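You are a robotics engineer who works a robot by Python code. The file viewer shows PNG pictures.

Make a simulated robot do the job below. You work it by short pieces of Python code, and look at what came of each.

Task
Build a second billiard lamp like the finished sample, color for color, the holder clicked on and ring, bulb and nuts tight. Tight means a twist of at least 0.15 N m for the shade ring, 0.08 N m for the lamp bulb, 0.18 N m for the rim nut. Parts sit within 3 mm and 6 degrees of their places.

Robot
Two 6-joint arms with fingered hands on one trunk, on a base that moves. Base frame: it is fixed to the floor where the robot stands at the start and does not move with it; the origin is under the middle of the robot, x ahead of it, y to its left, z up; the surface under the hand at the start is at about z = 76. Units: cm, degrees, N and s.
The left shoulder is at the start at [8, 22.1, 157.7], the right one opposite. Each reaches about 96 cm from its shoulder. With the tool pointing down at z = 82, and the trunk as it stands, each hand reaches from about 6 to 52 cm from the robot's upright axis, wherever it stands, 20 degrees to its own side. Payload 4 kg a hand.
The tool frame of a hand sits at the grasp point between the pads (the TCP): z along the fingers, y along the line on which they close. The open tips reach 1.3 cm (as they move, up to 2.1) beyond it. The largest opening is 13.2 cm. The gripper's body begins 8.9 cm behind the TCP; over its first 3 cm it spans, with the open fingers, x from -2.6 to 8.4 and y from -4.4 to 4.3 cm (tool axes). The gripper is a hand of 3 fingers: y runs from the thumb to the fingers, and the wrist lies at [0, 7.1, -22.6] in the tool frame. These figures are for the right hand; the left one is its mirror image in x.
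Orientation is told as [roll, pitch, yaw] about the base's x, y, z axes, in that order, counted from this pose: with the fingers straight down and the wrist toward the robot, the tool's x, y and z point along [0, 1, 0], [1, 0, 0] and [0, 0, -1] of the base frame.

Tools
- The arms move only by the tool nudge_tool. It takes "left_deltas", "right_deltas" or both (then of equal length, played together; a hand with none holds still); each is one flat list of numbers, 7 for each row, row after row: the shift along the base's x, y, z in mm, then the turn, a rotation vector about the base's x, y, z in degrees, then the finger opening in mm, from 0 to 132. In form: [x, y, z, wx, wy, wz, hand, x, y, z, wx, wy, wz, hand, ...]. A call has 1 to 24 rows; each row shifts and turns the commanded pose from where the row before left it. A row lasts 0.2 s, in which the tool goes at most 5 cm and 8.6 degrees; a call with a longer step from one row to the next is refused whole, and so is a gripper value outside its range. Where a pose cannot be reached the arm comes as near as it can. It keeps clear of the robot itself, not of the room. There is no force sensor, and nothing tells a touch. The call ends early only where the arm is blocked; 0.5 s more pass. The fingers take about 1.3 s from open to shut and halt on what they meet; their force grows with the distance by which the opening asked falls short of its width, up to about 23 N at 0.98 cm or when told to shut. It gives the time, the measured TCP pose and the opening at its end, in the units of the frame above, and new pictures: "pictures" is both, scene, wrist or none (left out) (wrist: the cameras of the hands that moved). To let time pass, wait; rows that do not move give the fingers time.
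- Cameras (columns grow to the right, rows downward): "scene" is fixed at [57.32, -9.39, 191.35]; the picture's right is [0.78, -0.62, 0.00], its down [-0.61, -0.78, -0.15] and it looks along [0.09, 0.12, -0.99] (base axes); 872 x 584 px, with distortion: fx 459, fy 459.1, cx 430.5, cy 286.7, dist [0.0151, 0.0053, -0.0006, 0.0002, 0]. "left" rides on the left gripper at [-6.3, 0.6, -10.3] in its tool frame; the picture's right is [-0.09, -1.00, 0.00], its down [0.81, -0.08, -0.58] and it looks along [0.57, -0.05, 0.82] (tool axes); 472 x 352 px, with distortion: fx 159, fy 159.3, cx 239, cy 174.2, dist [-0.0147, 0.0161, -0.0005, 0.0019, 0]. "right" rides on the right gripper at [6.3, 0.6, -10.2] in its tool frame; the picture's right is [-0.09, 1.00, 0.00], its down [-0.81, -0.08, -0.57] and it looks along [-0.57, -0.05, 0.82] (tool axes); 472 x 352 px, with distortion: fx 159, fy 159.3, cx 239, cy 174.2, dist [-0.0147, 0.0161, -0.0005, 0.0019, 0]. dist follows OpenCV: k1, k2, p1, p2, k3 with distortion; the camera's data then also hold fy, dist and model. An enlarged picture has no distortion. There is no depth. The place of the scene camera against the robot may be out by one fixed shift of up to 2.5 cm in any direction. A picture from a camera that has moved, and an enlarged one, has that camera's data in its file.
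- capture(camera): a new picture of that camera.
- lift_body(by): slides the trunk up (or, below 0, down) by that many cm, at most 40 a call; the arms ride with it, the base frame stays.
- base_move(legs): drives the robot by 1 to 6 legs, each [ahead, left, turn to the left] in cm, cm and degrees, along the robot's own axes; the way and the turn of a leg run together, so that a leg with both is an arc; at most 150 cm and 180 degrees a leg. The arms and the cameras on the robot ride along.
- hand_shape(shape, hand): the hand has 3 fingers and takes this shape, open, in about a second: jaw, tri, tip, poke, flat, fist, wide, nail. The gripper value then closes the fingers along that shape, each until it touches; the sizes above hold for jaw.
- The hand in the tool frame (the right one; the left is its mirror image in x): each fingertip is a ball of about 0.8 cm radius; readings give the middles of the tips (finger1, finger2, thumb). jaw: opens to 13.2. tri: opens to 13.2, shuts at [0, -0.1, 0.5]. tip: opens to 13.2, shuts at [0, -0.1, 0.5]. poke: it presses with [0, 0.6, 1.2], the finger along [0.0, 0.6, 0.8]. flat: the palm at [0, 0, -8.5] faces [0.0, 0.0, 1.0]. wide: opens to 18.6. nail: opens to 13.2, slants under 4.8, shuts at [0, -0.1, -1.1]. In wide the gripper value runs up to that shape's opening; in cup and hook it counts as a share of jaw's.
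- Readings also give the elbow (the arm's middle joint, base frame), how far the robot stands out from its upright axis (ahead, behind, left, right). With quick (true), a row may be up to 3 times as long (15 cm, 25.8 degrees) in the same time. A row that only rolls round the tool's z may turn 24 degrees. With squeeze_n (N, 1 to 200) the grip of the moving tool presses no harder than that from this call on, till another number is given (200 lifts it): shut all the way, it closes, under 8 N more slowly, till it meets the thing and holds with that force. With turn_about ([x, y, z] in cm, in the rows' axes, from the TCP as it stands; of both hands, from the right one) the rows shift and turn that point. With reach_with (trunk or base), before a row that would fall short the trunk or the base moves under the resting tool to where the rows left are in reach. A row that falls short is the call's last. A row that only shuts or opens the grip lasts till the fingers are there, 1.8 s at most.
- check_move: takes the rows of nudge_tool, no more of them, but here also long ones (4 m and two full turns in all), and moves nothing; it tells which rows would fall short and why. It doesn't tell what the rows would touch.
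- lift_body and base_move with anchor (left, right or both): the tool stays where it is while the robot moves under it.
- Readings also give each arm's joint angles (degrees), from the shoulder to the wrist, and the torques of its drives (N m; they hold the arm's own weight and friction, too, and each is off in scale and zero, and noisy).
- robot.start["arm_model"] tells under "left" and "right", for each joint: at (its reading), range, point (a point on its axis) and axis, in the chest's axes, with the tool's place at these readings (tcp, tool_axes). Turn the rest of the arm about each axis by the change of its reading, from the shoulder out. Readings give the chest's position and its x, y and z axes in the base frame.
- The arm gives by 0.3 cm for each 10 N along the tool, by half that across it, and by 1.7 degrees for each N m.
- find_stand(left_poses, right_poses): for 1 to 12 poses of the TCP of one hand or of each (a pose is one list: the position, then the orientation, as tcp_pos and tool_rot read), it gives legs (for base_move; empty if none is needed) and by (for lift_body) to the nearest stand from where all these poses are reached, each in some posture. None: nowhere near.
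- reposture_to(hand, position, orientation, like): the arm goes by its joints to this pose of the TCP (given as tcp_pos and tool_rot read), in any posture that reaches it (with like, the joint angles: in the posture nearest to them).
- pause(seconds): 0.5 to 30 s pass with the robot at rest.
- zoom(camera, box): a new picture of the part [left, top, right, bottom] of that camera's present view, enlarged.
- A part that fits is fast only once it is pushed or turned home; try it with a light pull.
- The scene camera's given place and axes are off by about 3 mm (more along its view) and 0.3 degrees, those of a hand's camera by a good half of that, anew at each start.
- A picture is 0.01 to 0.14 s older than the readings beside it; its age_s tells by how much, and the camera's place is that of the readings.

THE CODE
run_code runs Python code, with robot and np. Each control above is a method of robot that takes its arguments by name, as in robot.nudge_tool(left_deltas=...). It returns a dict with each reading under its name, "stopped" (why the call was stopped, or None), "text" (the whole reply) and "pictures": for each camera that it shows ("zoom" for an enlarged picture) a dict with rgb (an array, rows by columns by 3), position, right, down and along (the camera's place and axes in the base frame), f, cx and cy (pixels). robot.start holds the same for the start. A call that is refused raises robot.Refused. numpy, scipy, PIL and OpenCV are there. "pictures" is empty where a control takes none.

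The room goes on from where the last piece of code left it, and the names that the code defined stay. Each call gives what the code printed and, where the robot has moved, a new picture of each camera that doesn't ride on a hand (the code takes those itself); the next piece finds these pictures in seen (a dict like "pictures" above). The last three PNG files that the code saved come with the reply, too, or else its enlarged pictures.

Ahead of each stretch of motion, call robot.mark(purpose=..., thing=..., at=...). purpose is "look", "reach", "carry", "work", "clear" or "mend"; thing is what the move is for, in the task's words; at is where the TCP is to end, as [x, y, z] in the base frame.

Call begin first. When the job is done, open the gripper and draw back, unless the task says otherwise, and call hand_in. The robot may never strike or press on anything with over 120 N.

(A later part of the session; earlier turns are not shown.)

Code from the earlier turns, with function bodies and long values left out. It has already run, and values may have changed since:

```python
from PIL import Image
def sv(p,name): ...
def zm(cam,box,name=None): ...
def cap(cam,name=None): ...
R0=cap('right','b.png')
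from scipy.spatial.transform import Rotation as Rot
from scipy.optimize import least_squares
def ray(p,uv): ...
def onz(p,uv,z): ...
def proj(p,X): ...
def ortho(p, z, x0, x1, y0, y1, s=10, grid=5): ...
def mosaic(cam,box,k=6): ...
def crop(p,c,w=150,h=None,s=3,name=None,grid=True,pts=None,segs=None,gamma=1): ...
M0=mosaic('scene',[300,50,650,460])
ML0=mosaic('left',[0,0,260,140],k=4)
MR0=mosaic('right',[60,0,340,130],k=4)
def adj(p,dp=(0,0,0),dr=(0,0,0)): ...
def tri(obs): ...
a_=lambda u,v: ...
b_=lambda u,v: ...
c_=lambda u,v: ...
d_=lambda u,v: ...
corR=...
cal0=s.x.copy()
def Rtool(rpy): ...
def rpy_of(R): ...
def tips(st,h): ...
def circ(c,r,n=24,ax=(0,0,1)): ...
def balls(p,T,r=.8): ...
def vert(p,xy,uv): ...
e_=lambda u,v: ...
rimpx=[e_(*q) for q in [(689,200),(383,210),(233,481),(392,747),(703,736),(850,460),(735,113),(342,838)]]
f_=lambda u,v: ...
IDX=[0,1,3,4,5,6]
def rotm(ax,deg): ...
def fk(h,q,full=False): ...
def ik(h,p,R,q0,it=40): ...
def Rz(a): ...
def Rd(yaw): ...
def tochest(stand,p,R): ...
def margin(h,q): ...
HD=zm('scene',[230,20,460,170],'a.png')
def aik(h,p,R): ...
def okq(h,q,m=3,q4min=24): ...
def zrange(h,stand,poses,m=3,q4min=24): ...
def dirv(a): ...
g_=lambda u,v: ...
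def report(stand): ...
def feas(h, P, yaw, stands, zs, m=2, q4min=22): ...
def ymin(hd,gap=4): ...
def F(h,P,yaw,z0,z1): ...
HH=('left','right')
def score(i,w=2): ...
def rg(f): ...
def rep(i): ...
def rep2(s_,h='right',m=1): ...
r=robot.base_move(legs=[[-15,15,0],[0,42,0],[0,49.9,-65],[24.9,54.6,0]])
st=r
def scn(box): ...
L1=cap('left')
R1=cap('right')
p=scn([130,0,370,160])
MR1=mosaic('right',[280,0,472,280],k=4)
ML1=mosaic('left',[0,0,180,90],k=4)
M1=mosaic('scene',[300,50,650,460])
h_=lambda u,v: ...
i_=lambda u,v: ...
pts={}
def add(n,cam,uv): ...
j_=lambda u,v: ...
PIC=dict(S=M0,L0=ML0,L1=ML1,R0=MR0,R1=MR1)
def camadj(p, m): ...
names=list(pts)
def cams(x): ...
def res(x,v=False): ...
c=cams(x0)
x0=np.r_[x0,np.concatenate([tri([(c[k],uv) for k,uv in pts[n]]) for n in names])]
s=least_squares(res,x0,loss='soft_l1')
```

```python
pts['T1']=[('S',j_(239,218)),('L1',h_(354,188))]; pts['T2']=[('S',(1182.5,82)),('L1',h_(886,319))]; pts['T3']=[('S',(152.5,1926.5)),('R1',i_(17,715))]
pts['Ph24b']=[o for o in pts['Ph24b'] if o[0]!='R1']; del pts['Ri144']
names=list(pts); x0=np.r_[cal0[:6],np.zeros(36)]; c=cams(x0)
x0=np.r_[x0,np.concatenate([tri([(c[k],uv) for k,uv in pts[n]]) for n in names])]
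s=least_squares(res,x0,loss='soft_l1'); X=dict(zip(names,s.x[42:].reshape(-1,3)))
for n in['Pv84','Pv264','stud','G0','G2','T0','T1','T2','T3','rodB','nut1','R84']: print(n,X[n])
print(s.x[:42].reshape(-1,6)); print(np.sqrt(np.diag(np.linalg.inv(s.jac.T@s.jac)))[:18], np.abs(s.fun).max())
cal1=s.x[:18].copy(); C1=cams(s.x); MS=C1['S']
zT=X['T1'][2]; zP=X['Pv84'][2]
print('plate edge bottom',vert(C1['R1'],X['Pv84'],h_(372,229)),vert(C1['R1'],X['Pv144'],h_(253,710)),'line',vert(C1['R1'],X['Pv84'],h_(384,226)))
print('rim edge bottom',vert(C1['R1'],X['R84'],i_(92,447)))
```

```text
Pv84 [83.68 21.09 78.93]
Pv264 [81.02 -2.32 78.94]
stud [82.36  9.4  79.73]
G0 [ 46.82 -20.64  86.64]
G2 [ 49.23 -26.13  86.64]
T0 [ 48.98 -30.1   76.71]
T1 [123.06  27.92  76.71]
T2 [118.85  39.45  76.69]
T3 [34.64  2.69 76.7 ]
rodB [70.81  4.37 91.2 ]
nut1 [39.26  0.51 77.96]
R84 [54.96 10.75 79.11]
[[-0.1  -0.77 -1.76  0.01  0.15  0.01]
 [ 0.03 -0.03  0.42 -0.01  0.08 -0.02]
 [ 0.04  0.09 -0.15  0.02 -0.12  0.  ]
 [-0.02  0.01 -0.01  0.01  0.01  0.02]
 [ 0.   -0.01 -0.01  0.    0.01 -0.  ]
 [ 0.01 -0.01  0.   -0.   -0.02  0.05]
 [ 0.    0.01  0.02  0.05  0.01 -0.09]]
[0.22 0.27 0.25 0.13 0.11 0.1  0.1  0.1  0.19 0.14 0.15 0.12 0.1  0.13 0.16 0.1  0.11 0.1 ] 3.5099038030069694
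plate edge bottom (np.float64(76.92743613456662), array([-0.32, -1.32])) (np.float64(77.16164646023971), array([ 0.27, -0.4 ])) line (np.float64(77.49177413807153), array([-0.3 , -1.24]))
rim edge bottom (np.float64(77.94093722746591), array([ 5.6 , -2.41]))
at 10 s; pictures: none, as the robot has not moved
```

```python
def scn(box): return adj(zm('scene',box),cal1[:3],cal1[3:6])
def torobot(st,P):
    x,y,h=st['robot x, y, heading']; return (np.atleast_2d(P)-[x,y,0])@Rz(h)
p=scn([130,0,370,160])
for z in(15,20,25,30): print(z,torobot(st,onz(p,[(428,470),(424,450),(316,412)],z)).ravel())
SS=adj(cap('scene'),cal1[:3],cal1[3:6])
HDc=adj(HD,cal1[:3],cal1[3:6])
print(onz(HDc,[(0,497),(713,0)],79.5),onz(C1['L1'] if 0 else L1,[(178,1),(84,110)],79.5))
rs=[j_(*q) for q in[(642,272),(338,282),(204,534),(376,782),(687,772),(817,514)]]
for z in(89,89.5,90):
    P=onz(MS,rs,z); c=P.mean(0); print(z,c,np.linalg.norm(P-c,axis=1).mean())
P=onz(MS,rimpx,79.11); c=P.mean(0); print(c,np.linalg.norm(P-c,axis=1))
print('sample rod base',onz(MS,j_(251,995),78.93), 'nut top',onz(MS,[j_(339,852),j_(698,170)],91), onz(MS,[j_(344,848),j_(702,164)],91.3))
```

```text
15 [-11.83  -9.81  15.   -13.36  -7.92  15.   -26.39  -9.05  15.  ]
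20 [ -8.82 -11.24  20.   -10.3   -9.4   20.   -22.96 -10.5   20.  ]
25 [ -5.81 -12.67  25.    -7.25 -10.89  25.   -19.54 -11.96  25.  ]
30 [ -2.8  -14.1   30.    -4.2  -12.37  30.   -16.11 -13.41  30.  ]
[[ 49.11  61.72  79.5 ]
 [109.03  61.03  79.5 ]] [[111.01  42.27  79.5 ]
 [131.9   32.95  79.5 ]]
89 [115.84  10.67  89.  ] 9.573643511147907
89.5 [115.55  10.57  89.5 ] 9.526054559489893
90 [115.26  10.47  90.  ] 9.478465607831877
[53.67 -0.97 79.11] [ 9.49  9.49  9.49  9.48  9.47  9.48 12.57 12.57]
sample rod base [103.85   5.43  78.93] nut top [[103.74   5.51  91.  ]
 [126.9   15.5   91.  ]] [[103.8    5.47  91.3 ]
 [126.92  15.5   91.3 ]]
at 10 s; pictures: 086_zoom.png
```

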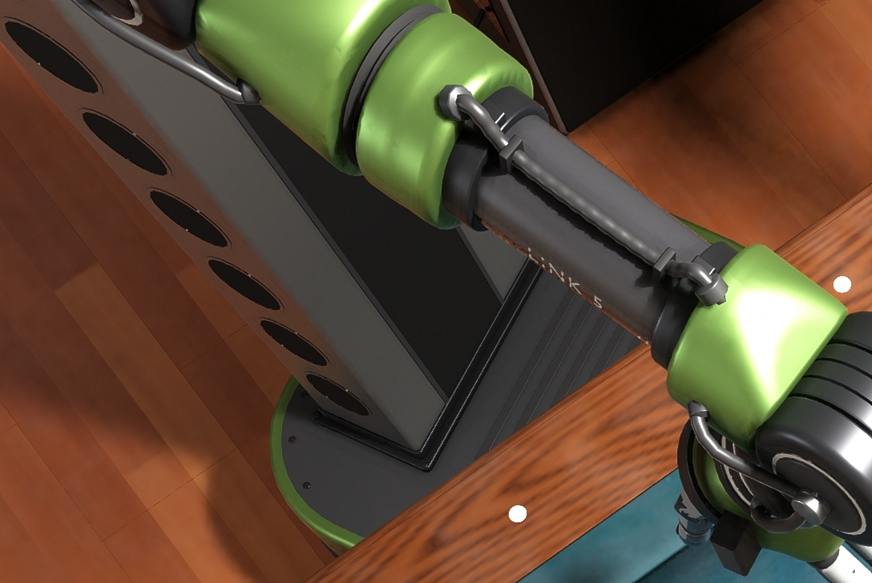

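```python
r=robot.base_move(legs=[[36.9,-0.7,-1.5]]); print(r['text']); st=r
```

```text
clock: 17.5
left_tcp_pos: [130.69, 21.45, 97.93]
left_tool_rot: [0.0, 0.3, -65.3]
left_width: 13.18
left_shape: jaw
left_fingertips: [[-1.21, 7.37, 0.51], [1.23, 7.43, 0.53], [-0.01, -7.43, 0.38]]
left_joint angles: [1.1, 42.3, 0.0, 33.8, -0.8, -116.1, -1.1]
left_joint torques: [1.68, 19.91, 0.46, 5.45, -0.24, -0.41, 0.09]
left_elbow: [119.14, 44.32, 132.38]
right_tcp_pos: [81.85, -0.24, 98.01]
right_tool_rot: [0.0, 0.2, -65.4]
right_width: 13.18
right_shape: jaw
right_fingertips: [[1.19, 7.48, 0.49], [-1.17, 7.39, 0.5], [-0.02, -7.51, 0.47]]
right_joint angles: [7.8, 42.0, 0.0, 34.5, -5.5, -116.0, -8.4]
right_joint torques: [-1.56, 20.21, 0.04, 6.83, 0.25, -0.64, 0.06]
right_elbow: [75.14, 24.7, 132.65]
trunk travel left (down, up): [-83.0, 1.0]
robot x, y, heading: [83.76, 67.87, -65.6]
stands out: [74.3, 29.0, 29.3, 34.7]
chest position: [84.07, 67.23, 157.77]
chest axes: [[0.4175, -0.9087, -0.0037], [0.9087, 0.4175, 0.0002], [0.0014, -0.0035, 1.0]]
stopped in leg 1: the robot was blocked (the scanner: something stands in the base's way); the commanded pose is now the measured one
at 18 s; pictures: scene
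```

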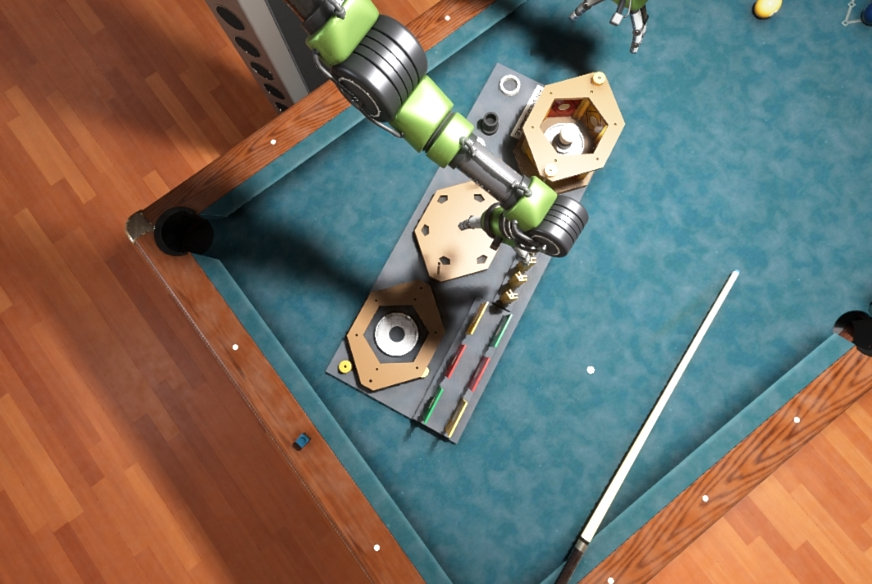

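```python
STAND=(83.76,67.87,-65.6)
rep2(STAND)
L2=cap('left'); R2=cap('right')
Image.fromarray(np.hstack([L2['rgb'],R2['rgb']])).resize((1416,528),Image.BICUBIC).save('b.png')
```

```text
STAND (83.76, 67.87, -65.6) ymin 65.6
  rack ['126-140.5', '125.5-143.5', '123.5-145.5', '121-146.5', '120-147', '119.5-146.5']
  hole ['140.5-158', '136-158', '136-158', '143-158', '149-151', '149.5-152']
  pane ['105-114.5', '116-138.5', '122.5-147', '113.5-135.5', '123.5-148', '128-155']
  slot ['135.5-158/149-158', '-/-', '135-158/145.5-158', '149.5-157.5/133-158', '149.5-150.5/-', '148.5-158/133.5-158']
   holder ['-180:135.5-158', '-150:135-158', '-120:133.5-157', '-90:141-154', '-60:146-151.5', '-30:147-151', '0:145.5-152', '30:139-154.5', '60:134-157.5', '90:135-158', '120:135.5-158', '150:-']
   ring ['-180:133.5-154.5', '-150:133-152.5', '-120:131-149', '-90:130.5-144.5', '-60:137-141', '-30:138-139', '0:-', '30:-', '60:-', '90:-', '120:-', '150:-']
   bulb ['-180:136-158', '-150:135.5-158', '-120:137-158', '-90:147-158', '-60:151-157', '-30:151-157', '0:148-158', '30:139-158', '60:135.5-158', '90:136-158', '120:136-158', '150:136-158']
   refl ['-180:129-145', '-150:135.5-141', '-120:137.5-138.5', '-90:137.5-138', '-60:135.5-140.5', '-30:128.5-144.5', '0:131-149', '30:133-152.5', '60:133.5-154.5', '90:133.5-154.5', '120:133-152.5', '150:131-149']
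   ctr ['-180:135-158', '-150:134.5-158', '-120:145-156', '-90:149-154', '-60:149.5-154', '-30:147-155.5', '0:139-158', '30:134.5-158', '60:135.5-158', '90:135.5-158', '120:135.5-158', '150:135.5-158']
   nut1 ['-180:128.5-137', '-150:132-132.5', '-120:-', '-90:132-132.5', '-60:129-136.5', '-30:127-142', '0:130-146.5', '30:131.5-150', '60:-', '90:131.5-150', '120:130-147', '150:127.5-142.5']
   nut2 ['-180:117.5-127', '-150:-', '-120:-', '-90:-', '-60:-', '-30:116.5-125', '0:122-133.5', '30:125.5-139.5', '60:127.5-142.5', '90:127.5-143', '120:126-140', '150:122.5-134.5']
   rodA ['-180:134-158', '-150:135.5-158', '-120:149-158', '-90:156-158', '-60:158-158', '-30:157-158', '0:152.5-158', '30:141-158', '60:133.5-158', '90:134.5-158', '120:157-158', '150:135-158']
   rodB ['-180:135-158', '-150:148.5-158', '-120:155.5-158', '-90:157-158', '-60:156-158', '-30:151.5-158', '0:139.5-158', '30:133-158', '60:134.5-158', '90:-', '120:134.5-158', '150:133.5-158']
at 18 s; pictures: b.png
```

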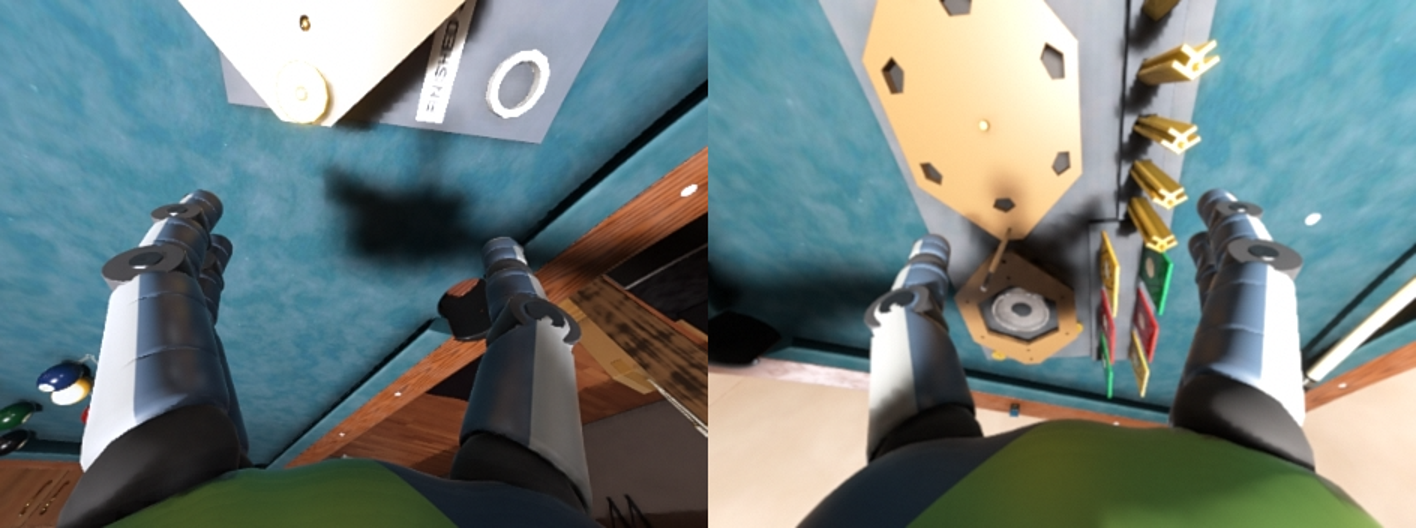

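```python
MR2=mosaic('right',[95,0,350,270],k=6); ML2=mosaic('left',[130,0,400,110],k=4)
crop(MR2,(650,1250),330,280,s=1.7,name='a.png',gamma=.65); crop(MR2,(1250,550),280,480,s=1.2,name='b.png'); crop(MR2,(520,500),500,500,s=1.1,name='c.png');
```

```text
at 18 s; pictures: a.png, b.png, c.png
```

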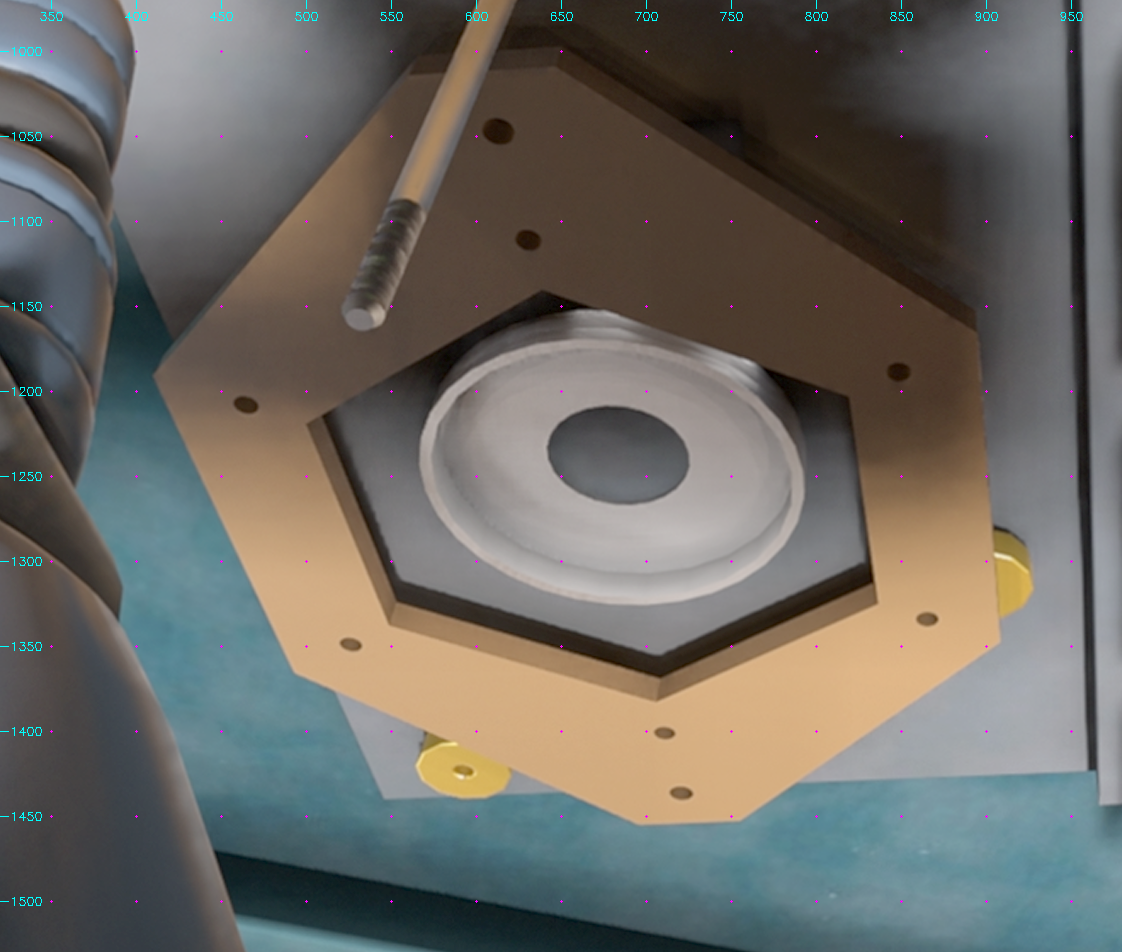

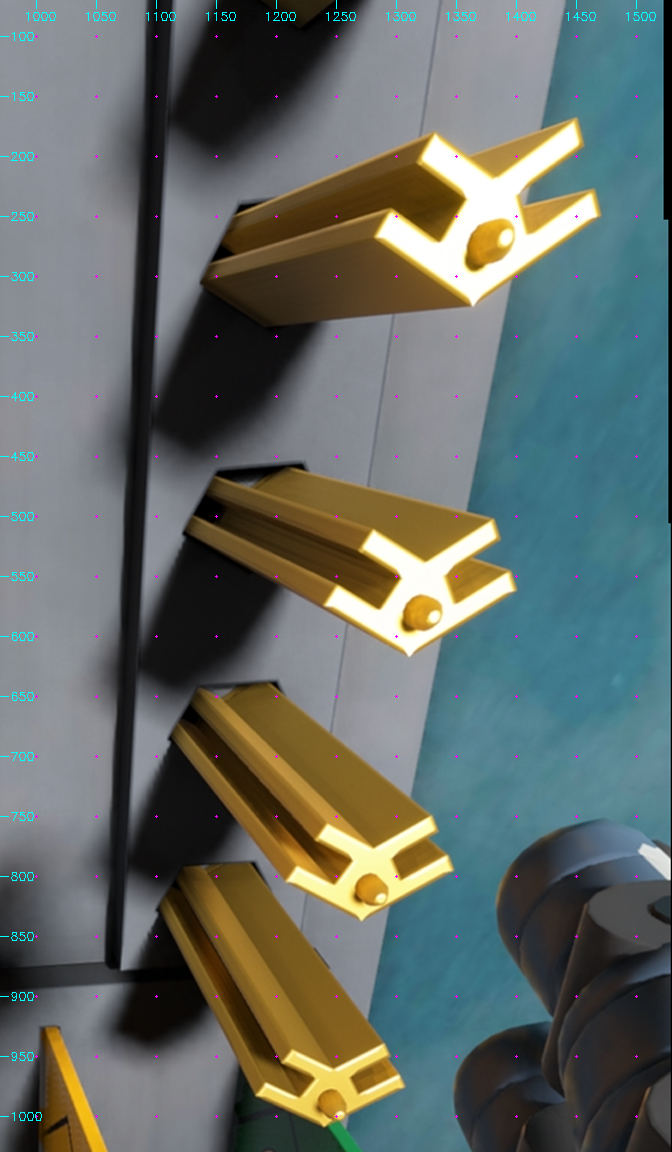

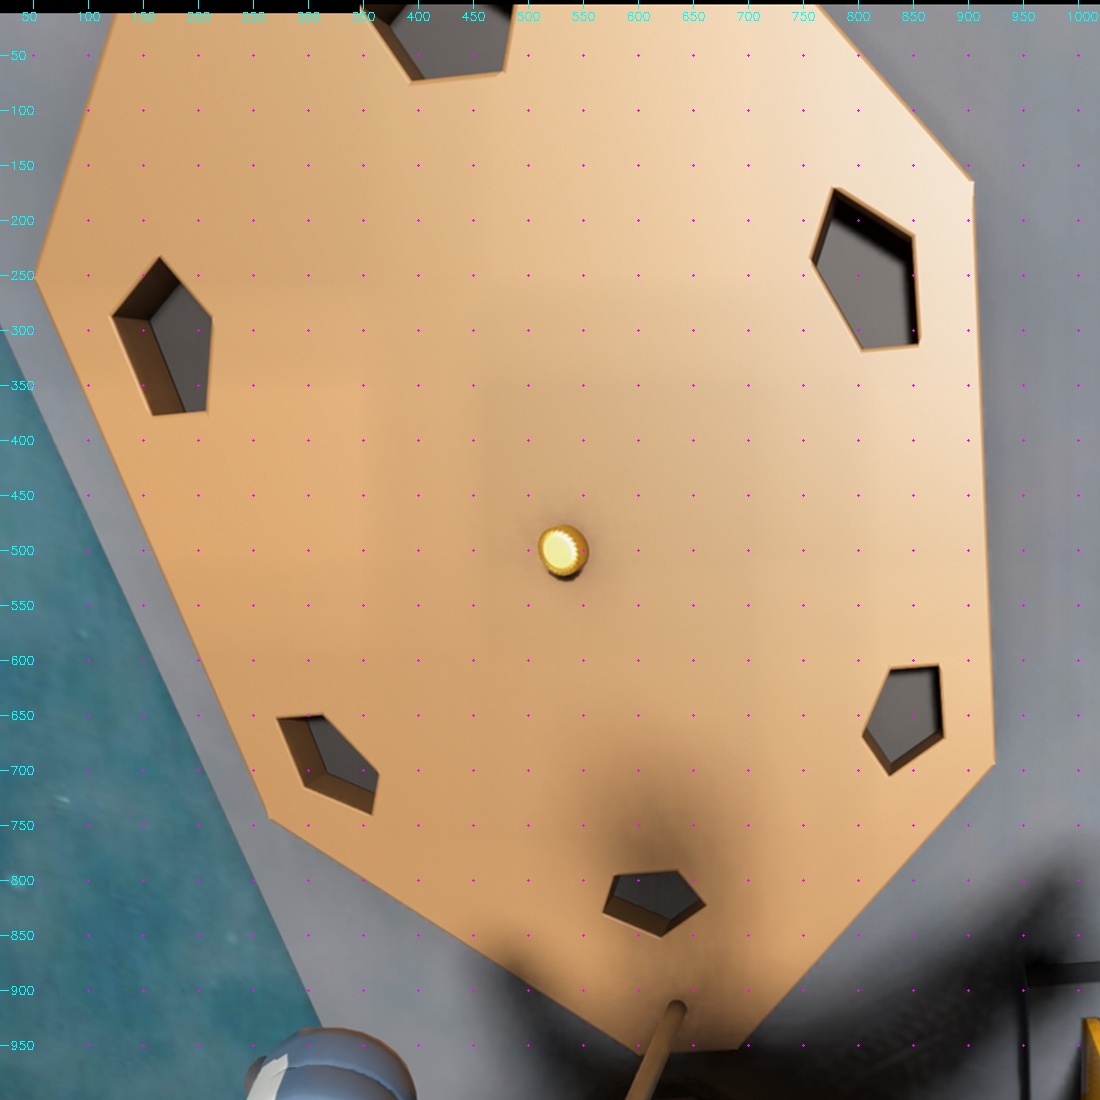

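```python
from scipy.ndimage import map_coordinates, gaussian_filter
def prep(p,sig=.9):
    if '_f' not in p: p['_f']=np.stack([gaussian_filter(np.sqrt(p['rgb'][...,c].astype(np.float32)/255)*255,sig) for c in range(3)],0)
    return p['_f']
def edge_obs(p,img,segs,search=6,step=8,thr=3.,pol=None,end=.12,near=0.):
    out=[]; H_,W_=img.shape[1:]
    for i,(A,B) in enumerate(segs):
        if min((A-p['position'])@p['along'],(B-p['position'])@p['along'])<1: continue
        a,b=proj(p,np.array([A,B])); Ln=np.linalg.norm(b-a)
        if Ln<4: continue
        tv=(b-a)/Ln; nv=np.array([tv[1],-tv[0]]); n=max(1,min(25,int(Ln*(1-2*end)/step)))
        for t in end+(1-2*end)*(np.arange(n)+.5)/n:
            c=proj(p,A+t*(B-A))
            if not(search+4<c[0]<W_-search-4 and search+4<c[1]<H_-search-4): continue
            s=np.arange(-search-1,search+1.01,.5); w=np.linspace(-1,1,5)*min(step/2,Ln*.2)
            G=c+s[:,None,None]*nv+w[None,:,None]*tv
            v=np.array([map_coordinates(img[k],[G[...,1],G[...,0]],order=1).mean(1) for k in range(3)])
            if v.max(0).min()<1: continue
            d=(v[:,2:]-v[:,:-2]); g=np.sqrt((d**2).mean(0))
            pl=None if pol is None else pol[i]
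            if pl: g=g*(np.sign(d.mean(0))==pl)
            ss=s[1:-1]; j=np.argmax(g*(1-near*np.abs(ss)/search))
            while 0<j<len(g)-1 and max(g[j-1],g[j+1])>g[j]: j+= 1 if g[j+1]>g[j-1] else -1
            if j==0 or j==len(g)-1 or g[j]<thr: continue
            den=g[j-1]-2*g[j]+g[j+1]; o=ss[j]+(.25*(g[j-1]-g[j+1])/den if den<0 else 0)
            out.append((i,t,*(c+o*nv),*nv,g[j]))
    return np.array(out).reshape(-1,7)
def edge_res(p,segs,ob):
    if len(ob)==0: return np.zeros(0)
    S=np.array(segs); i=ob[:,0].astype(int); P=S[i,0]+ob[:,1:2]*(S[i,1]-S[i,0])
    return ((proj(p,P)-ob[:,2:4])*ob[:,4:6]).sum(1)
def loop(P): P=np.array(P,float); return list(zip(P,np.roll(P,-1,0)))
def xf(segs,R,t): return [(R@a+t,R@b+t) for a,b in segs]
def plate_segs(g):
    ra,ro,vo,ri,vi,ua,va,ub,vb=g; S=[]
    for k in range(6): S+=xf(loop([(ra,0,0),(ro,vo,0),(ri,vi,0),(ri,-vi,0),(ro,-vo,0)]),Rz(60*k),0)
    S+=loop([(ua,va,0),(ub,vb,0),(-ub,vb,0),(-ua,va,0),(-ua,-va,0),(-ub,-vb,0),(ub,-vb,0),(ua,-va,0)])
    return S
g0=np.array([10.24,9.31,1.59,8.19,.945,14.15,1.58,5.87,10.18])
PIC['R2']=MR2; PIC['S']=M1
keys=['L0','L1','R0','R1','R2']
def cams(x):
    c={'S':adj(M1,x[:3],x[3:6])}
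    for i,k in enumerate(keys):
        m=x[6:12] if k[0]=='L' else x[12:18]; e=x[18+6*i:24+6*i]
        c[k]=adj(camadj(PIC[k],m),e[:3],e[3:])
    return c
k_=lambda u,v:(320+(u-.35)/1.7,970+(v-.35)/1.7)
l_=lambda u,v:(970+(u-.1)/1.2,70+(v-.1)/1.2)
m_=lambda u,v:(20+(u-.05)/1.1,(v-.05)/1.1)
add('rodB','R2',k_(362,318)); add('nut1','R2',k_(463,770)); add('R84','R2',k_(154,375)); add('R144','R2',k_(293,673)); add('Rh84','R2',k_(245,404)); add('Rh144','R2',k_(350,644)); add('T3','R2',k_(382,799)); add('stud','R2',m_(560,551))
for n,s_,r_ in[('Rh24',(689,200),(527,239)),('Rh204',(392,747),(664,733)),('Rh264',(703,736),(926,619)),('Rh324',(850,460),(898,371)),('RhA',(735,113),(498,131)),('RhB',(342,838),(681,793))]:
    add(n,'S',e_(*s_)); add(n,'R2',k_(*r_))
c_4=lambda u,v:(1240+(u-.7)/2.4,880+(v-.7)/2.4)
for n,s_,r_ in[('Q0',f_(287,758),(324,1127)),('Q1',f_(431,477),(361,920)),('Q2',f_(574,200),(409,656)),('Q3',c_4(442,700),(473,306))]:
    add(n,'S',s_); add(n,'R2',l_(*r_))
names=[n for n in pts if n[0]!='P']
def res(x,v=False):
    c=cams(x); o=[]; X=x[61:].reshape(-1,3)
    for n,P in zip(names,X):
        e=np.concatenate([(proj(c[k],P)-uv)/(.8 if k=='S' else 1.2) for k,uv in pts[n]]); o+=list(e)
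        if v: print(n,P,e)
    for g,s in(('G',.04),('R',.03),('T',.03),('Q',.03)):
        z=X[[n[0]==g for n in names],2]; o+=list((z-z.mean())/s)
    S=xf(plate_segs(x[52:61]),Rz(x[51]),x[48:51])
    for k in OB:
        e=edge_res(c[k],S,OB[k]); o+=list(e/1.5)
        if v: print(k,len(e),np.median(np.abs(e)))
    return np.r_[o,x[:3]/1.5,x[3:6]/.2,x[6:9]/.12,x[9:12]/.15,x[12:15]/.12,x[15:18]/.15,x[18:48]/np.tile([.06]*3+[.1]*3,5)]
x=np.r_[cal1,np.zeros(30),82.34,9.38,78.93,23.4,g0]; c=cams(x)
x=np.r_[x,np.concatenate([tri([(c[k],uv) for k,uv in pts[n]]) for n in names])]
for srch in(10,4):
    c=cams(x); S=xf(plate_segs(x[52:61]),Rz(x[51]),x[48:51])
    OB={k:edge_obs(c[k],prep(PIC[k]),S,srch,step=14) for k in('S','L0','R1','R2')}
    s=least_squares(res,x,loss='soft_l1',max_nfev=15); x=s.x
res(x,True); print(x[:48].reshape(-1,6),x[48:61]); print(np.sqrt(np.diag(np.linalg.inv(s.jac.T@s.jac)))[np.r_[:18,48:52]])
cal1=x[:18].copy(); C1=cams(x); MS=C1['S']; PL=x[48:52].copy(); GP=x[52:61].copy(); X=dict(zip(names,x[61:].reshape(-1,3)))
crop(C1['R2'],(520,500),500,500,s=1.1,name='c.png',segs=xf(plate_segs(GP),Rz(PL[3]),PL[:3]),grid=False);
```

```text
stud [82.34  9.44 79.73] [ 0.    0.71  0.13  0.22 -0.41 -0.47]
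G0 [ 46.75 -20.57  86.67] [-0.24 -0.24  0.07  0.26]
G1 [ 46.91 -20.91  86.67] [ 0.03 -0.25 -0.18  0.24]
G2 [ 49.16 -26.07  86.68] [ 0.1  -0.02  0.14  0.04 -0.62  0.12]
G3 [ 49.31 -26.43  86.67] [ 0.05  0.03 -0.03 -0.06]
G4 [ 56.72 -22.79  86.67] [-0.02 -0.04 -0.01  0.04]
G5 [ 56.85 -23.14  86.65] [ 0.01 -0.16 -0.16  0.02  0.35  0.57]
G6 [ 59.24 -21.71  86.68] [ 0.02  0.4   0.53 -0.21 -0.62  0.06]
G7 [ 59.38 -22.05  86.67] [ 0.35 -0.03 -0.33 -0.12]
T0 [ 48.91 -30.04  76.78] [-0.05  0.15  0.23 -0.23]
rodB [70.78  4.43 91.27] [-0.28  0.45  0.4   1.08 -0.26 -1.49]
nut1 [39.21  0.61 78.07] [-0.08 -0.1  -0.04  0.29  0.26 -0.14]
R84 [54.94 10.83 79.17] [ 0.48  0.16 -0.06  0.29 -0.88  0.28]
R144 [44.15  6.13 79.19] [-0.14  0.   -0.24 -0.03  0.4  -0.44]
Rh84 [54.7   8.55 79.18] [-0.08 -0.16  0.09 -0.04  0.17  0.18]
Rh144 [45.99  4.76 79.18] [-0.31 -0.17  0.56  0.01  0.3  -0.04]
T1 [123.07  27.94  76.78] [ 0.25  0.03  0.31 -0.2 ]
T2 [118.86  39.46  76.77] [-0.36 -0.22 -0.58  0.05]
T3 [34.59  2.81 76.78] [-0.23 -0.22 -0.02  0.24  0.86 -0.18]
Rh24 [62.35  2.89 79.18] [-0.21 -0.33  0.56  0.2 ]
Rh204 [44.93 -4.69 79.18] [-0.16 -0.02  0.3  -0.28]
Rh264 [ 52.55 -10.3   79.18] [-0.04  0.05  0.02 -0.2 ]
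Rh324 [61.26 -6.53 79.18] [-0.03 -0.05  0.08  0.06]
RhA [65.17  4.14 79.18] [ 0.19  0.03 -0.24  0.18]
RhB [42.09 -5.91 79.18] [-0.02  0.1  -0.08 -0.32]
Q0 [ 78.59 -11.26  88.15] [ 0.24  0.14 -0.29 -0.08]
Q1 [82.82 -9.41 88.15] [ 0.21 -0.07 -0.13  0.12]
Q2 [87.04 -7.59 88.15] [-0.03 -0.11  0.06  0.07]
Q3 [91.24 -5.75 88.15] [ 0.63 -0.16 -0.26  0.16]
S 144 0.29501523705735017
L0 77 0.3563571458534311
R1 101 0.176579112964687
R2 196 0.42432748982901736
[[-0.07 -0.7  -1.62  0.01  0.19 -0.06]
 [ 0.02 -0.04  0.35 -0.16  0.1  -0.02]
 [ 0.    0.06 -0.26 -0.02 -0.19  0.02]
 [-0.02  0.02 -0.03  0.08  0.04  0.05]
 [-0.   -0.02 -0.   -0.02  0.01 -0.01]
 [ 0.01 -0.02 -0.01 -0.01 -0.02  0.05]
 [-0.01  0.   -0.    0.07  0.06 -0.08]
 [ 0.02  0.02  0.05 -0.   -0.03 -0.02]] [82.32  9.47 78.94 23.48 10.23  9.33  1.55  8.22  0.93 14.18  1.59  5.88 10.19]
[0.2  0.23 0.24 0.11 0.1  0.09 0.09 0.11 0.21 0.21 0.16 0.11 0.08 0.12 0.18 0.08 0.1  0.09 0.07 0.08 0.21 0.09]
at 18 s; pictures: c.png
```

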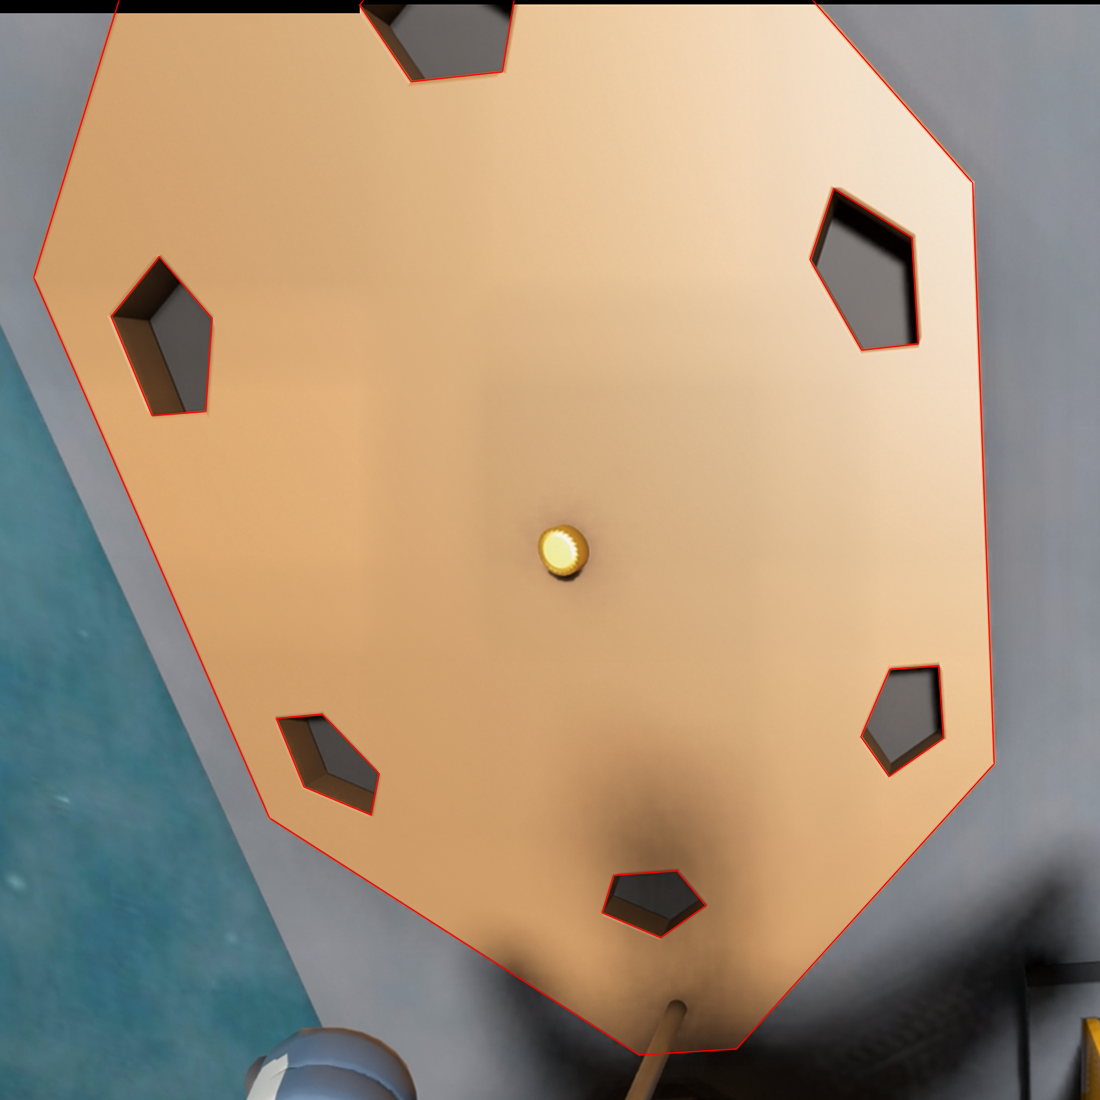

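```python
zT=76.77; zP=PL[2]
def fitcirc(p,uvs,z=None,xy=None):
    def f(x):
        if z is not None: P=onz(p,uvs,z); return np.hypot(P[:,0]-x[0],P[:,1]-x[1])-x[2]
        P=onz(p,uvs,x[0]); return np.hypot(P[:,0]-xy[0],P[:,1]-xy[1])-x[1]
    if z is not None: c=onz(p,uvs,z).mean(0); s=least_squares(f,[c[0],c[1],2])
    else: s=least_squares(f,[80,2])
    return s.x,np.abs(s.fun).max().round(3)
G=lambda L:[g_(*q) for q in L]
print('hole floor',vert(C1['R2'],PL[:3]+Rz(PL[3]+60)@[GP[0],0,0],m_(150,320)),vert(C1['R2'],PL[:3]+Rz(PL[3]+120)@[GP[0],0,0],m_(329,770)))
hb,_=fitcirc(MS,G([(248,632),(275,685),(310,706),(348,714),(400,701),(440,666),(454,630)]),z=zT); print('holder base',hb,_)
print('flange top',fitcirc(MS,G([(251,585),(262,640),(300,677),(350,690),(410,673),(448,632),(458,592)]),xy=hb))
print('tube top',fitcirc(MS,G([(370,444),(455,524),(370,604),(285,524),(310,468),(430,580)]),xy=hb))
print('bore',fitcirc(MS,G([(370,466),(431,524),(370,582),(309,524)]),xy=hb))
print('floor',fitcirc(MS,G([(314,533),(335,518),(358,514),(390,523),(412,548)]),xy=hb))
rb_,_=fitcirc(MS,G([(521,257),(578,271),(636,257),(679,222),(478,218)]),z=zT); print('ring',rb_,_)
print('ring top',fitcirc(MS,G([(588,27),(647,42),(689,81),(704,137),(687,190),(643,231),(584,246),(525,231),(483,191),(468,136),(485,81),(529,42)]),xy=rb_))
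print('ring bore',fitcirc(MS,G([(587,58),(670,136),(586,214),(502,136)]),xy=rb_))
bb,_=fitcirc(MS,G([(97,945),(115,985),(145,1006),(180,1013),(225,1001),(255,972),(265,940)]),z=zT); print('bulb stand',bb,_)
print('stand top',fitcirc(MS,G([(103,900),(112,945),(145,977),(185,985),(230,971),(258,942)]),xy=bb))
print('bulb centre',vert(MS,bb,g_(201,835)), 104/1.9/MS['f']*((np.r_[bb[:2],82]-MS['position'])@MS['along']))
E=lambda L:[e_(*q) for q in L]; K=lambda L:[k_(*q) for q in L]
ro=E([(546,306),(712,473),(546,641),(378,474),(427,355),(664,592)]); ro2=K([(419,455),(805,492),(632,605),(590,340),(480,557),(750,580)])
def f(x):
    return np.r_[[np.hypot(*(q[:2]-x[:2]))-x[3] for q in np.r_[onz(MS,ro,x[2]),onz(C1['R2'],ro2,x[2])]]]
s=least_squares(f,[53.7,-1,78,5.2]); print('reflector lip',s.x,s.fun); REF=s.x.copy()
ro=E([(547,411),(610,474),(547,537),(485,474)]); ro2=K([(547,450),(690,461),(622,505),(614,405)])
s=least_squares(f,[53.7,-1,77,2]); print('reflector hole',s.x,s.fun)
print('lip inner',fitcirc(MS,E([(546,317),(702,473),(389,474),(546,630)]),z=REF[2]))
print('rim thickness',vert(C1['R2'],onz(C1['R2'],k_(656,701),79.18),k_(658,677)))
SC_=np.array([115.35,10.5])
J=lambda L:[j_(*q) for q in L]
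print('sample bulb',vert(MS,SC_,j_(484,575)),'tube top',fitcirc(MS,J([(392,610),(402,650),(425,669),(452,675),(485,665)]),xy=SC_),'ring top in',fitcirc(MS,J([(380,640),(392,675),(415,693),(440,698),(470,691),(493,672)]),xy=SC_))
print('sample lip',fitcirc(MS,J([(590,650),(577,590),(555,555),(430,503),(360,516),(310,556),(575,715)]),xy=SC_))
crop(MS,(1590,530),130,110,s=4,name='a.png',gamma=1.5); crop(C1['L0'],(80,340),80,80,s=5,name='b.png',gamma=.7);
```

```text
hole floor (np.float64(77.5251881376214), array([-0.04,  0.34])) (np.float64(77.41946814882755), array([0.5 , 0.84]))
holder base [105.61  26.77   2.4 ] 0.031
flange top (array([77.76,  2.34]), np.float64(0.079))
tube top (array([80.94,  1.88]), np.float64(0.065))
bore (array([80.9 ,  1.37]), np.float64(0.067))
floor (array([78.84,  1.36]), np.float64(0.067))
ring [116.96  32.19   2.78] 0.023
ring top (array([77.75,  2.73]), np.float64(0.073))
ring bore (array([77.76,  1.95]), np.float64(0.029))
bulb stand [97.7  23.22  1.93] 0.019
stand top (array([78.05,  1.84]), np.float64(0.052))
bulb centre (np.float64(81.75362511105968), array([-0.19, -0.04])) 2.2664563021701594
reflector lip [53.64 -0.93 77.93  5.21] [-0.   -0.03 -0.04  0.01  0.04  0.01  0.01 -0.01 -0.04 -0.01 -0.05  0.11]
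reflector hole [53.63 -0.91 76.99  1.97] [ 0.   -0.01 -0.   -0.01 -0.    0.    0.01  0.01]
lip inner (array([53.64, -0.91,  4.86]), np.float64(0.011))
rim thickness (np.float64(78.36381786762234), array([1.06, 0.17]))
sample bulb (np.float64(86.78344841805927), array([-2.6 , -1.61])) tube top (array([83.49,  1.9 ]), np.float64(0.052)) ring top in (array([82.13,  2.03]), np.float64(0.067))
sample lip (array([81.74,  5.13]), np.float64(0.09))
at 18 s; pictures: a.png, b.png
```

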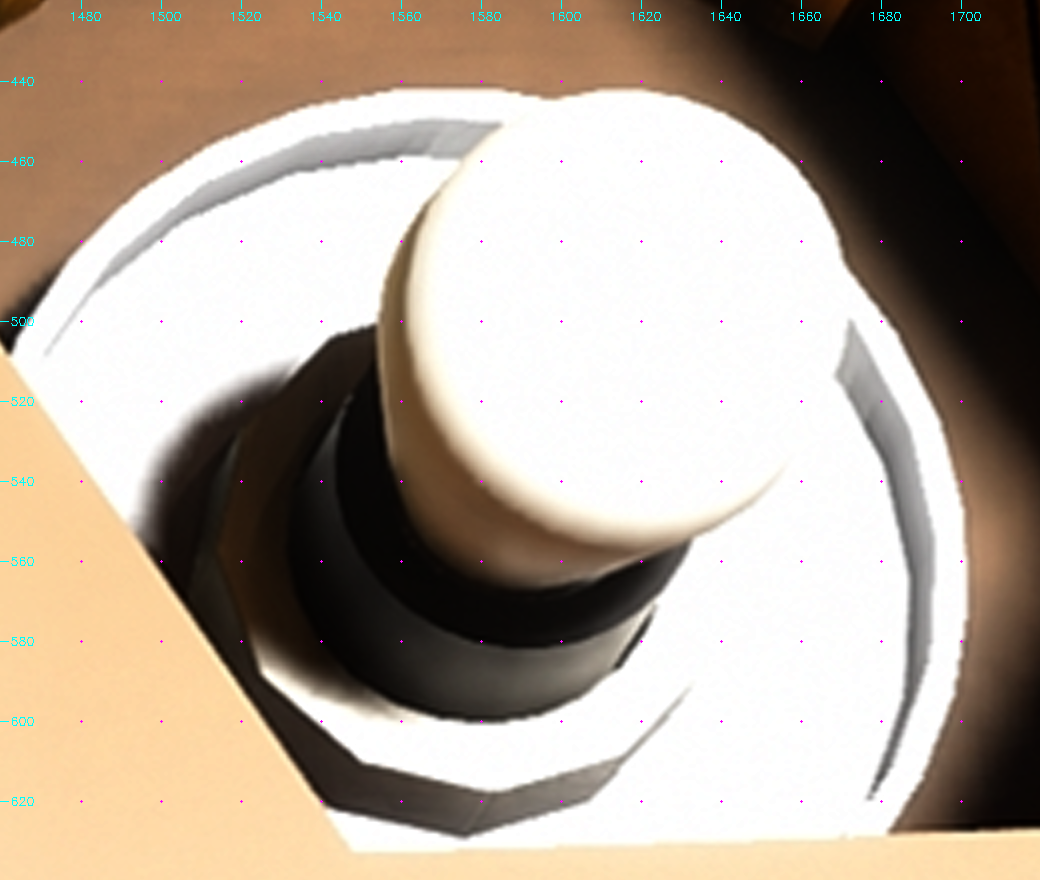

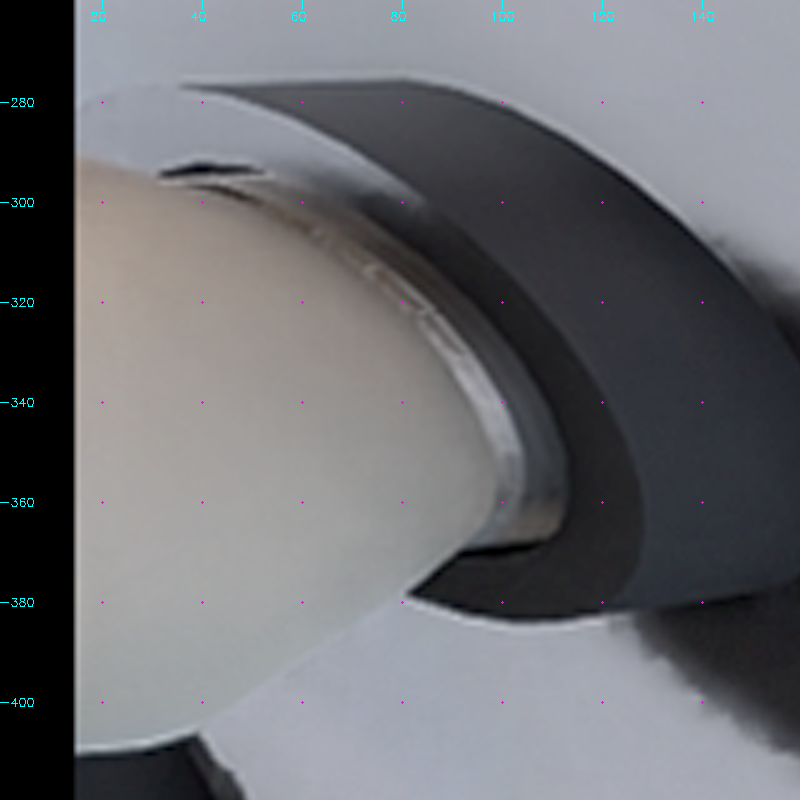

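```python
def pose(st,h='right'): return np.array(st[h+'_tcp_pos'],float),Rtool(st[h+'_tool_rot'])
for s_,pic in((robot.start,R0),(st,R2)):
    p_,R_=pose(s_); print(R_.T@(pic['position']-p_),R_.T@pic['along']*100,R_.T@pic['right']*100)
CMD={h:list(pose(st,h)) for h in HH}; GRIP={'left':132.,'right':132.}
BASE=[83.76,67.87,-65.45]
def trunk(): return st['chest position'][2]
def qof(h,p,R,z=None): return aik(h,*tochest((*BASE,trunk() if z is None else z),p,R))
def wfk(h,q,z=None):
    p,R=fk(h,q); Rb=Rz(BASE[2]); return Rb@(p+[.55,0,0])+[BASE[0],BASE[1],trunk() if z is None else z],Rb@R
print(qof('right',*CMD['right']),qof('left',*CMD['left']))
def shoulder(h): return np.r_[BASE[:2],0]+Rz(BASE[2])@[7.95,22.08*(1 if h=='left' else -1),0]
def blend(W,rad,n=240):
    # W: rows [x,y,z,yaw,grip]; corners rounded with radius rad (cm, in a metric where 8.6 deg = 3 cm)
    W=np.array(W,float); w=np.array([1,1,1,.3,1e-4]); P=[W[0]]
    rad=np.broadcast_to(rad,len(W))
    for i in range(1,len(W)-1):
        a,b=W[i-1]-W[i],W[i+1]-W[i]; la,lb=np.linalg.norm(a*w),np.linalg.norm(b*w)
        ra=min(rad[i],la*(.5 if i>1 else .9))/max(la,1e-9); rb=min(rad[i],lb*(.5 if i<len(W)-2 else .9))/max(lb,1e-9)
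        for t in np.linspace(0,1,12): P.append(W[i]+a*ra*(1-t)**2+b*rb*t*t)
    P.append(W[-1]); P=np.array(P); d=np.r_[0,np.cumsum(np.linalg.norm(np.diff(P,axis=0)*w,axis=1)+1e-9)]
    s=np.linspace(0,d[-1],n); return np.array([np.interp(s,d,P[:,k]) for k in range(5)]).T
def yaw_of(R): return np.degrees(np.arctan2(R[1,1],R[0,1]))
from scipy.ndimage import maximum_filter1d, gaussian_filter1d
def goodq(q,j6=113.5): return q is not None and q[5]>=-j6 and abs(q[6])<=171 and q[3]>=17
def plan(h,W,rad=4,z=None,Rend=None,tilt=True,start=None,y0=None):
    p0,R0_=start or CMD[h]; 
    if y0 is None:
        y0=yaw_of(R0_); rd=np.degrees(np.arctan2(*(p0-shoulder(h))[[1,0]])); y0=rd+(y0-rd+180)%360-180
    D=blend([[*p0,y0,GRIP[h]]]+[list(w) for w in W],rad); n=len(D)
    e0=Rot.from_matrix(R0_@Rd(y0).T).as_rotvec(degrees=True); e1=np.zeros(3) if Rend is None else Rot.from_matrix(Rend@Rd(D[-1,3]).T).as_rotvec(degrees=True)
    Rs=[Rot.from_rotvec(e0+(e1-e0)*i/(n-1),degrees=True).as_matrix()@Rd(D[i,3]) for i in range(n)]
    be=np.zeros(n); axs=[]
    for i in range(n):
        d=D[i,:3]-shoulder(h); d[2]=0; d/=np.linalg.norm(d); ax=np.cross(d,[0,0,1]); axs.append(ax)
        if tilt:
            lim=113.5+2.7*max(0,1-min(i,n-1-i)/40)
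            for b in np.arange(0,61,1.5):
                if goodq(qof(h,D[i,:3],rotm(ax,b)@Rs[i],z),lim): be[i]=b; break
    if be.max()>0:
        be=gaussian_filter1d(maximum_filter1d(be,31),10,mode='nearest'); k=np.arange(n); be*=np.clip(np.minimum(k,n-1-k)/25,0,1)
        Rs=[rotm(axs[i],be[i])@Rs[i] for i in range(n)]
    return dict(h=h,P=D[:,:3],R=Rs,G=D[:,4],tilt=be,z=z)
def planq(h,q1,g=None,n=240):
    q0=ik(h,*tochest((*BASE,trunk()),*CMD[h]),st[h+'_joint angles'])[0]
    F_=[wfk(h,q0+(np.array(q1)-q0)*t) for t in np.linspace(0,1,n)]
    return dict(h=h,P=np.array([f[0] for f in F_]),R=[f[1] for f in F_],G=np.linspace(GRIP[h],GRIP[h] if g is None else g,n),tilt=np.zeros(n),z=None)
def info(pl):
    Q=[qof(pl['h'],p,R,pl['z']) for p,R in zip(pl['P'],pl['R'])]; bad=sum(q is None for q in Q); Q=np.array([q for q in Q if q is not None])
    print(pl['h'],'out of reach',bad,'tilt %.0f'%pl['tilt'].max(),'qmin',Q.min(0)[IDX].round(0),'qmax',Q.max(0)[IDX].round(0),'jump %.1f'%np.abs(np.diff(Q,axis=0)).max())
def rows_of(pl,v=3.5,w=8.2,n=None,ease=True):
    P,Rs=pl['P'],Rot.from_matrix(np.array(pl['R'])); dr=np.degrees((Rs[1:]*Rs[:-1].inv()).magnitude()); dp=np.linalg.norm(np.diff(P,axis=0),axis=1)
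    vv=np.broadcast_to(v(P[1:]) if callable(v) else v,len(dp))
    T=np.r_[0,np.cumsum(np.maximum(np.maximum(dp/vv,dr/w),1e-7))]
    def prof(m):
        s=np.ones(m)
        if ease and m>=4: s[0]=.55; s[-1]=.4; s[-2]=.8
        return s
    m=1
    while prof(m).sum()<T[-1]: m+=1
    if n: m=max(m,n)
    s=np.r_[0,np.cumsum(prof(m))]; idx=np.interp(s/s[-1]*T[-1],T,np.arange(len(T)))
    from scipy.spatial.transform import Slerp
    Rk=Slerp(np.arange(len(T)),Rs)(np.clip(idx,0,len(T)-1)); Pk=np.array([np.interp(idx,np.arange(len(T)),P[:,k]) for k in range(3)]).T; Gk=np.interp(idx,np.arange(len(T)),pl['G'])
    return np.c_[np.diff(Pk,axis=0)*10,(Rk[1:]*Rk[:-1].inv()).as_rotvec(degrees=True),Gk[1:]]
LOG=[]
def show(h='right'):
    p,R=pose(st,h); print('t',st['clock'],h,p,st[h+'_tool_rot'],'w',st[h+'_width'],'| dev',p-CMD[h][0],Rot.from_matrix(R@CMD[h][1].T).as_rotvec(degrees=True),'| trunk',trunk(),'q',np.array(st[h+'_joint angles'])[IDX],'tq',np.array(st[h+'_joint torques'])[IDX])
def send(right=None,left=None,quiet=False,**kw):
    global st
    A={h:np.array(a,float).reshape(-1,7) for h,a in(('right',right),('left',left)) if a is not None}; N=len(next(iter(A.values())))
    parts=np.array_split(np.arange(N),int(np.ceil(N/24)))
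    for ix in parts:
        r=robot.nudge_tool(**{h+'_deltas':[round(float(x),4) for x in a[ix].ravel()] for h,a in A.items()},**kw); st=r
        for h,a in A.items():
            for row in a[ix]:
                CMD[h][0]=CMD[h][0]+row[:3]/10; CMD[h][1]=Rot.from_rotvec(row[3:6],degrees=True).as_matrix()@CMD[h][1]
            GRIP[h]=a[ix][-1,6]
        LOG.append((r,{h:(CMD[h][0].copy(),CMD[h][1].copy()) for h in HH}))
        extra=[l for l in r['text'].split('\n') if l.split(':')[0] not in KEYS]
        if extra or r['stopped']: print('!!',r['stopped'],extra)
        if r['stopped'] or any('short' in l for l in extra):
            for h in A: show(h); CMD[h]=list(pose(st,h))
            raise RuntimeError('stopped')
    if not quiet:
        for h in A: show(h)
KEYS=set(robot.start.keys())
def lift(by,**kw):
    global st
    z0=trunk(); r=robot.lift_body(by=by,**kw); st=r
    for h in HH:
        if kw.get('anchor') not in(h,'both'): CMD[h][0]=CMD[h][0]+[0,0,by]
    extra=[l for l in r['text'].split('\n') if l.split(':')[0] not in KEYS]
    if extra or r['stopped']: print('!!',r['stopped'],extra)
    show()
def chk(right=None,left=None):
    kw={h+'_deltas':[float(x) for x in np.ravel(a[:24])] for h,a in(('right',right),('left',left)) if a is not None}
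    print('\n'.join(l for l in robot.check_move(**kw)['text'].split('\n') if 'fingertips' not in l))
HOLD=np.array([105.61,26.77])
pr=plan('right',[[98,18,97.5,5,80],[*HOLD,93,23,62]]); info(pr)
plf=planq('left',[22,52,0,70,0,-95,0],g=60); info(plf); print(plf['P'][::40],wfk('left',[22,52,0,70,0,-95,0]))
rr=rows_of(pr); rl=rows_of(plf,v=4); n=max(len(rr),len(rl)); rr=rows_of(pr,n=n); rl=rows_of(plf,v=4,n=n); print(n); chk(rr,rl)
```

```text
[  6.17   0.52 -10.32] [-57.21  -5.43  81.84] [-9.37 99.56  0.06]
[  6.25   0.52 -10.07] [-57.38  -5.17  81.75] [-9.07 99.59 -0.08]
[   7.5    44.85    0.     28.3    -5.24 -112.86   -7.85] [   1.26   45.56    0.     26.76   -0.77 -112.46   -1.14]
right out of reach 0 tilt 18 qmin [ -40.   12.   28.  -30. -117.  -52.] qmax [   7.   45.   81.   -5. -108.   -8.] jump 3.1
left out of reach 0 tilt 0 qmin [   1.   46.   27.   -1. -112.   -1.] qmax [ 22.  52.  70.   0. -95.   0.] jump 0.2
[[130.69  21.45  97.93]
 [136.81  17.13 102.22]
 [143.2   13.91 107.63]
 [149.6   11.93 114.04]
 [155.74  11.31 121.32]
 [161.32  12.06 129.31]] (array([165.95,  14.1 , 137.58]), array([[ 0.69,  0.28,  0.67],
       [ 0.73, -0.27, -0.63],
       [-0.  ,  0.92, -0.39]]))
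16
right hand would fall short: row 1, 2, 3, 4, 5, 6, 7, 8, 9, 10, 11, 14 (row 1: joint 5 at its end (1 is at the shoulder); short by 0.8 cm and 4.0 degrees; another posture of the arm reaches the last pose; with reach_with the robot looks for a place from which the rows are in reach)
at 18 s; pictures: scene
```

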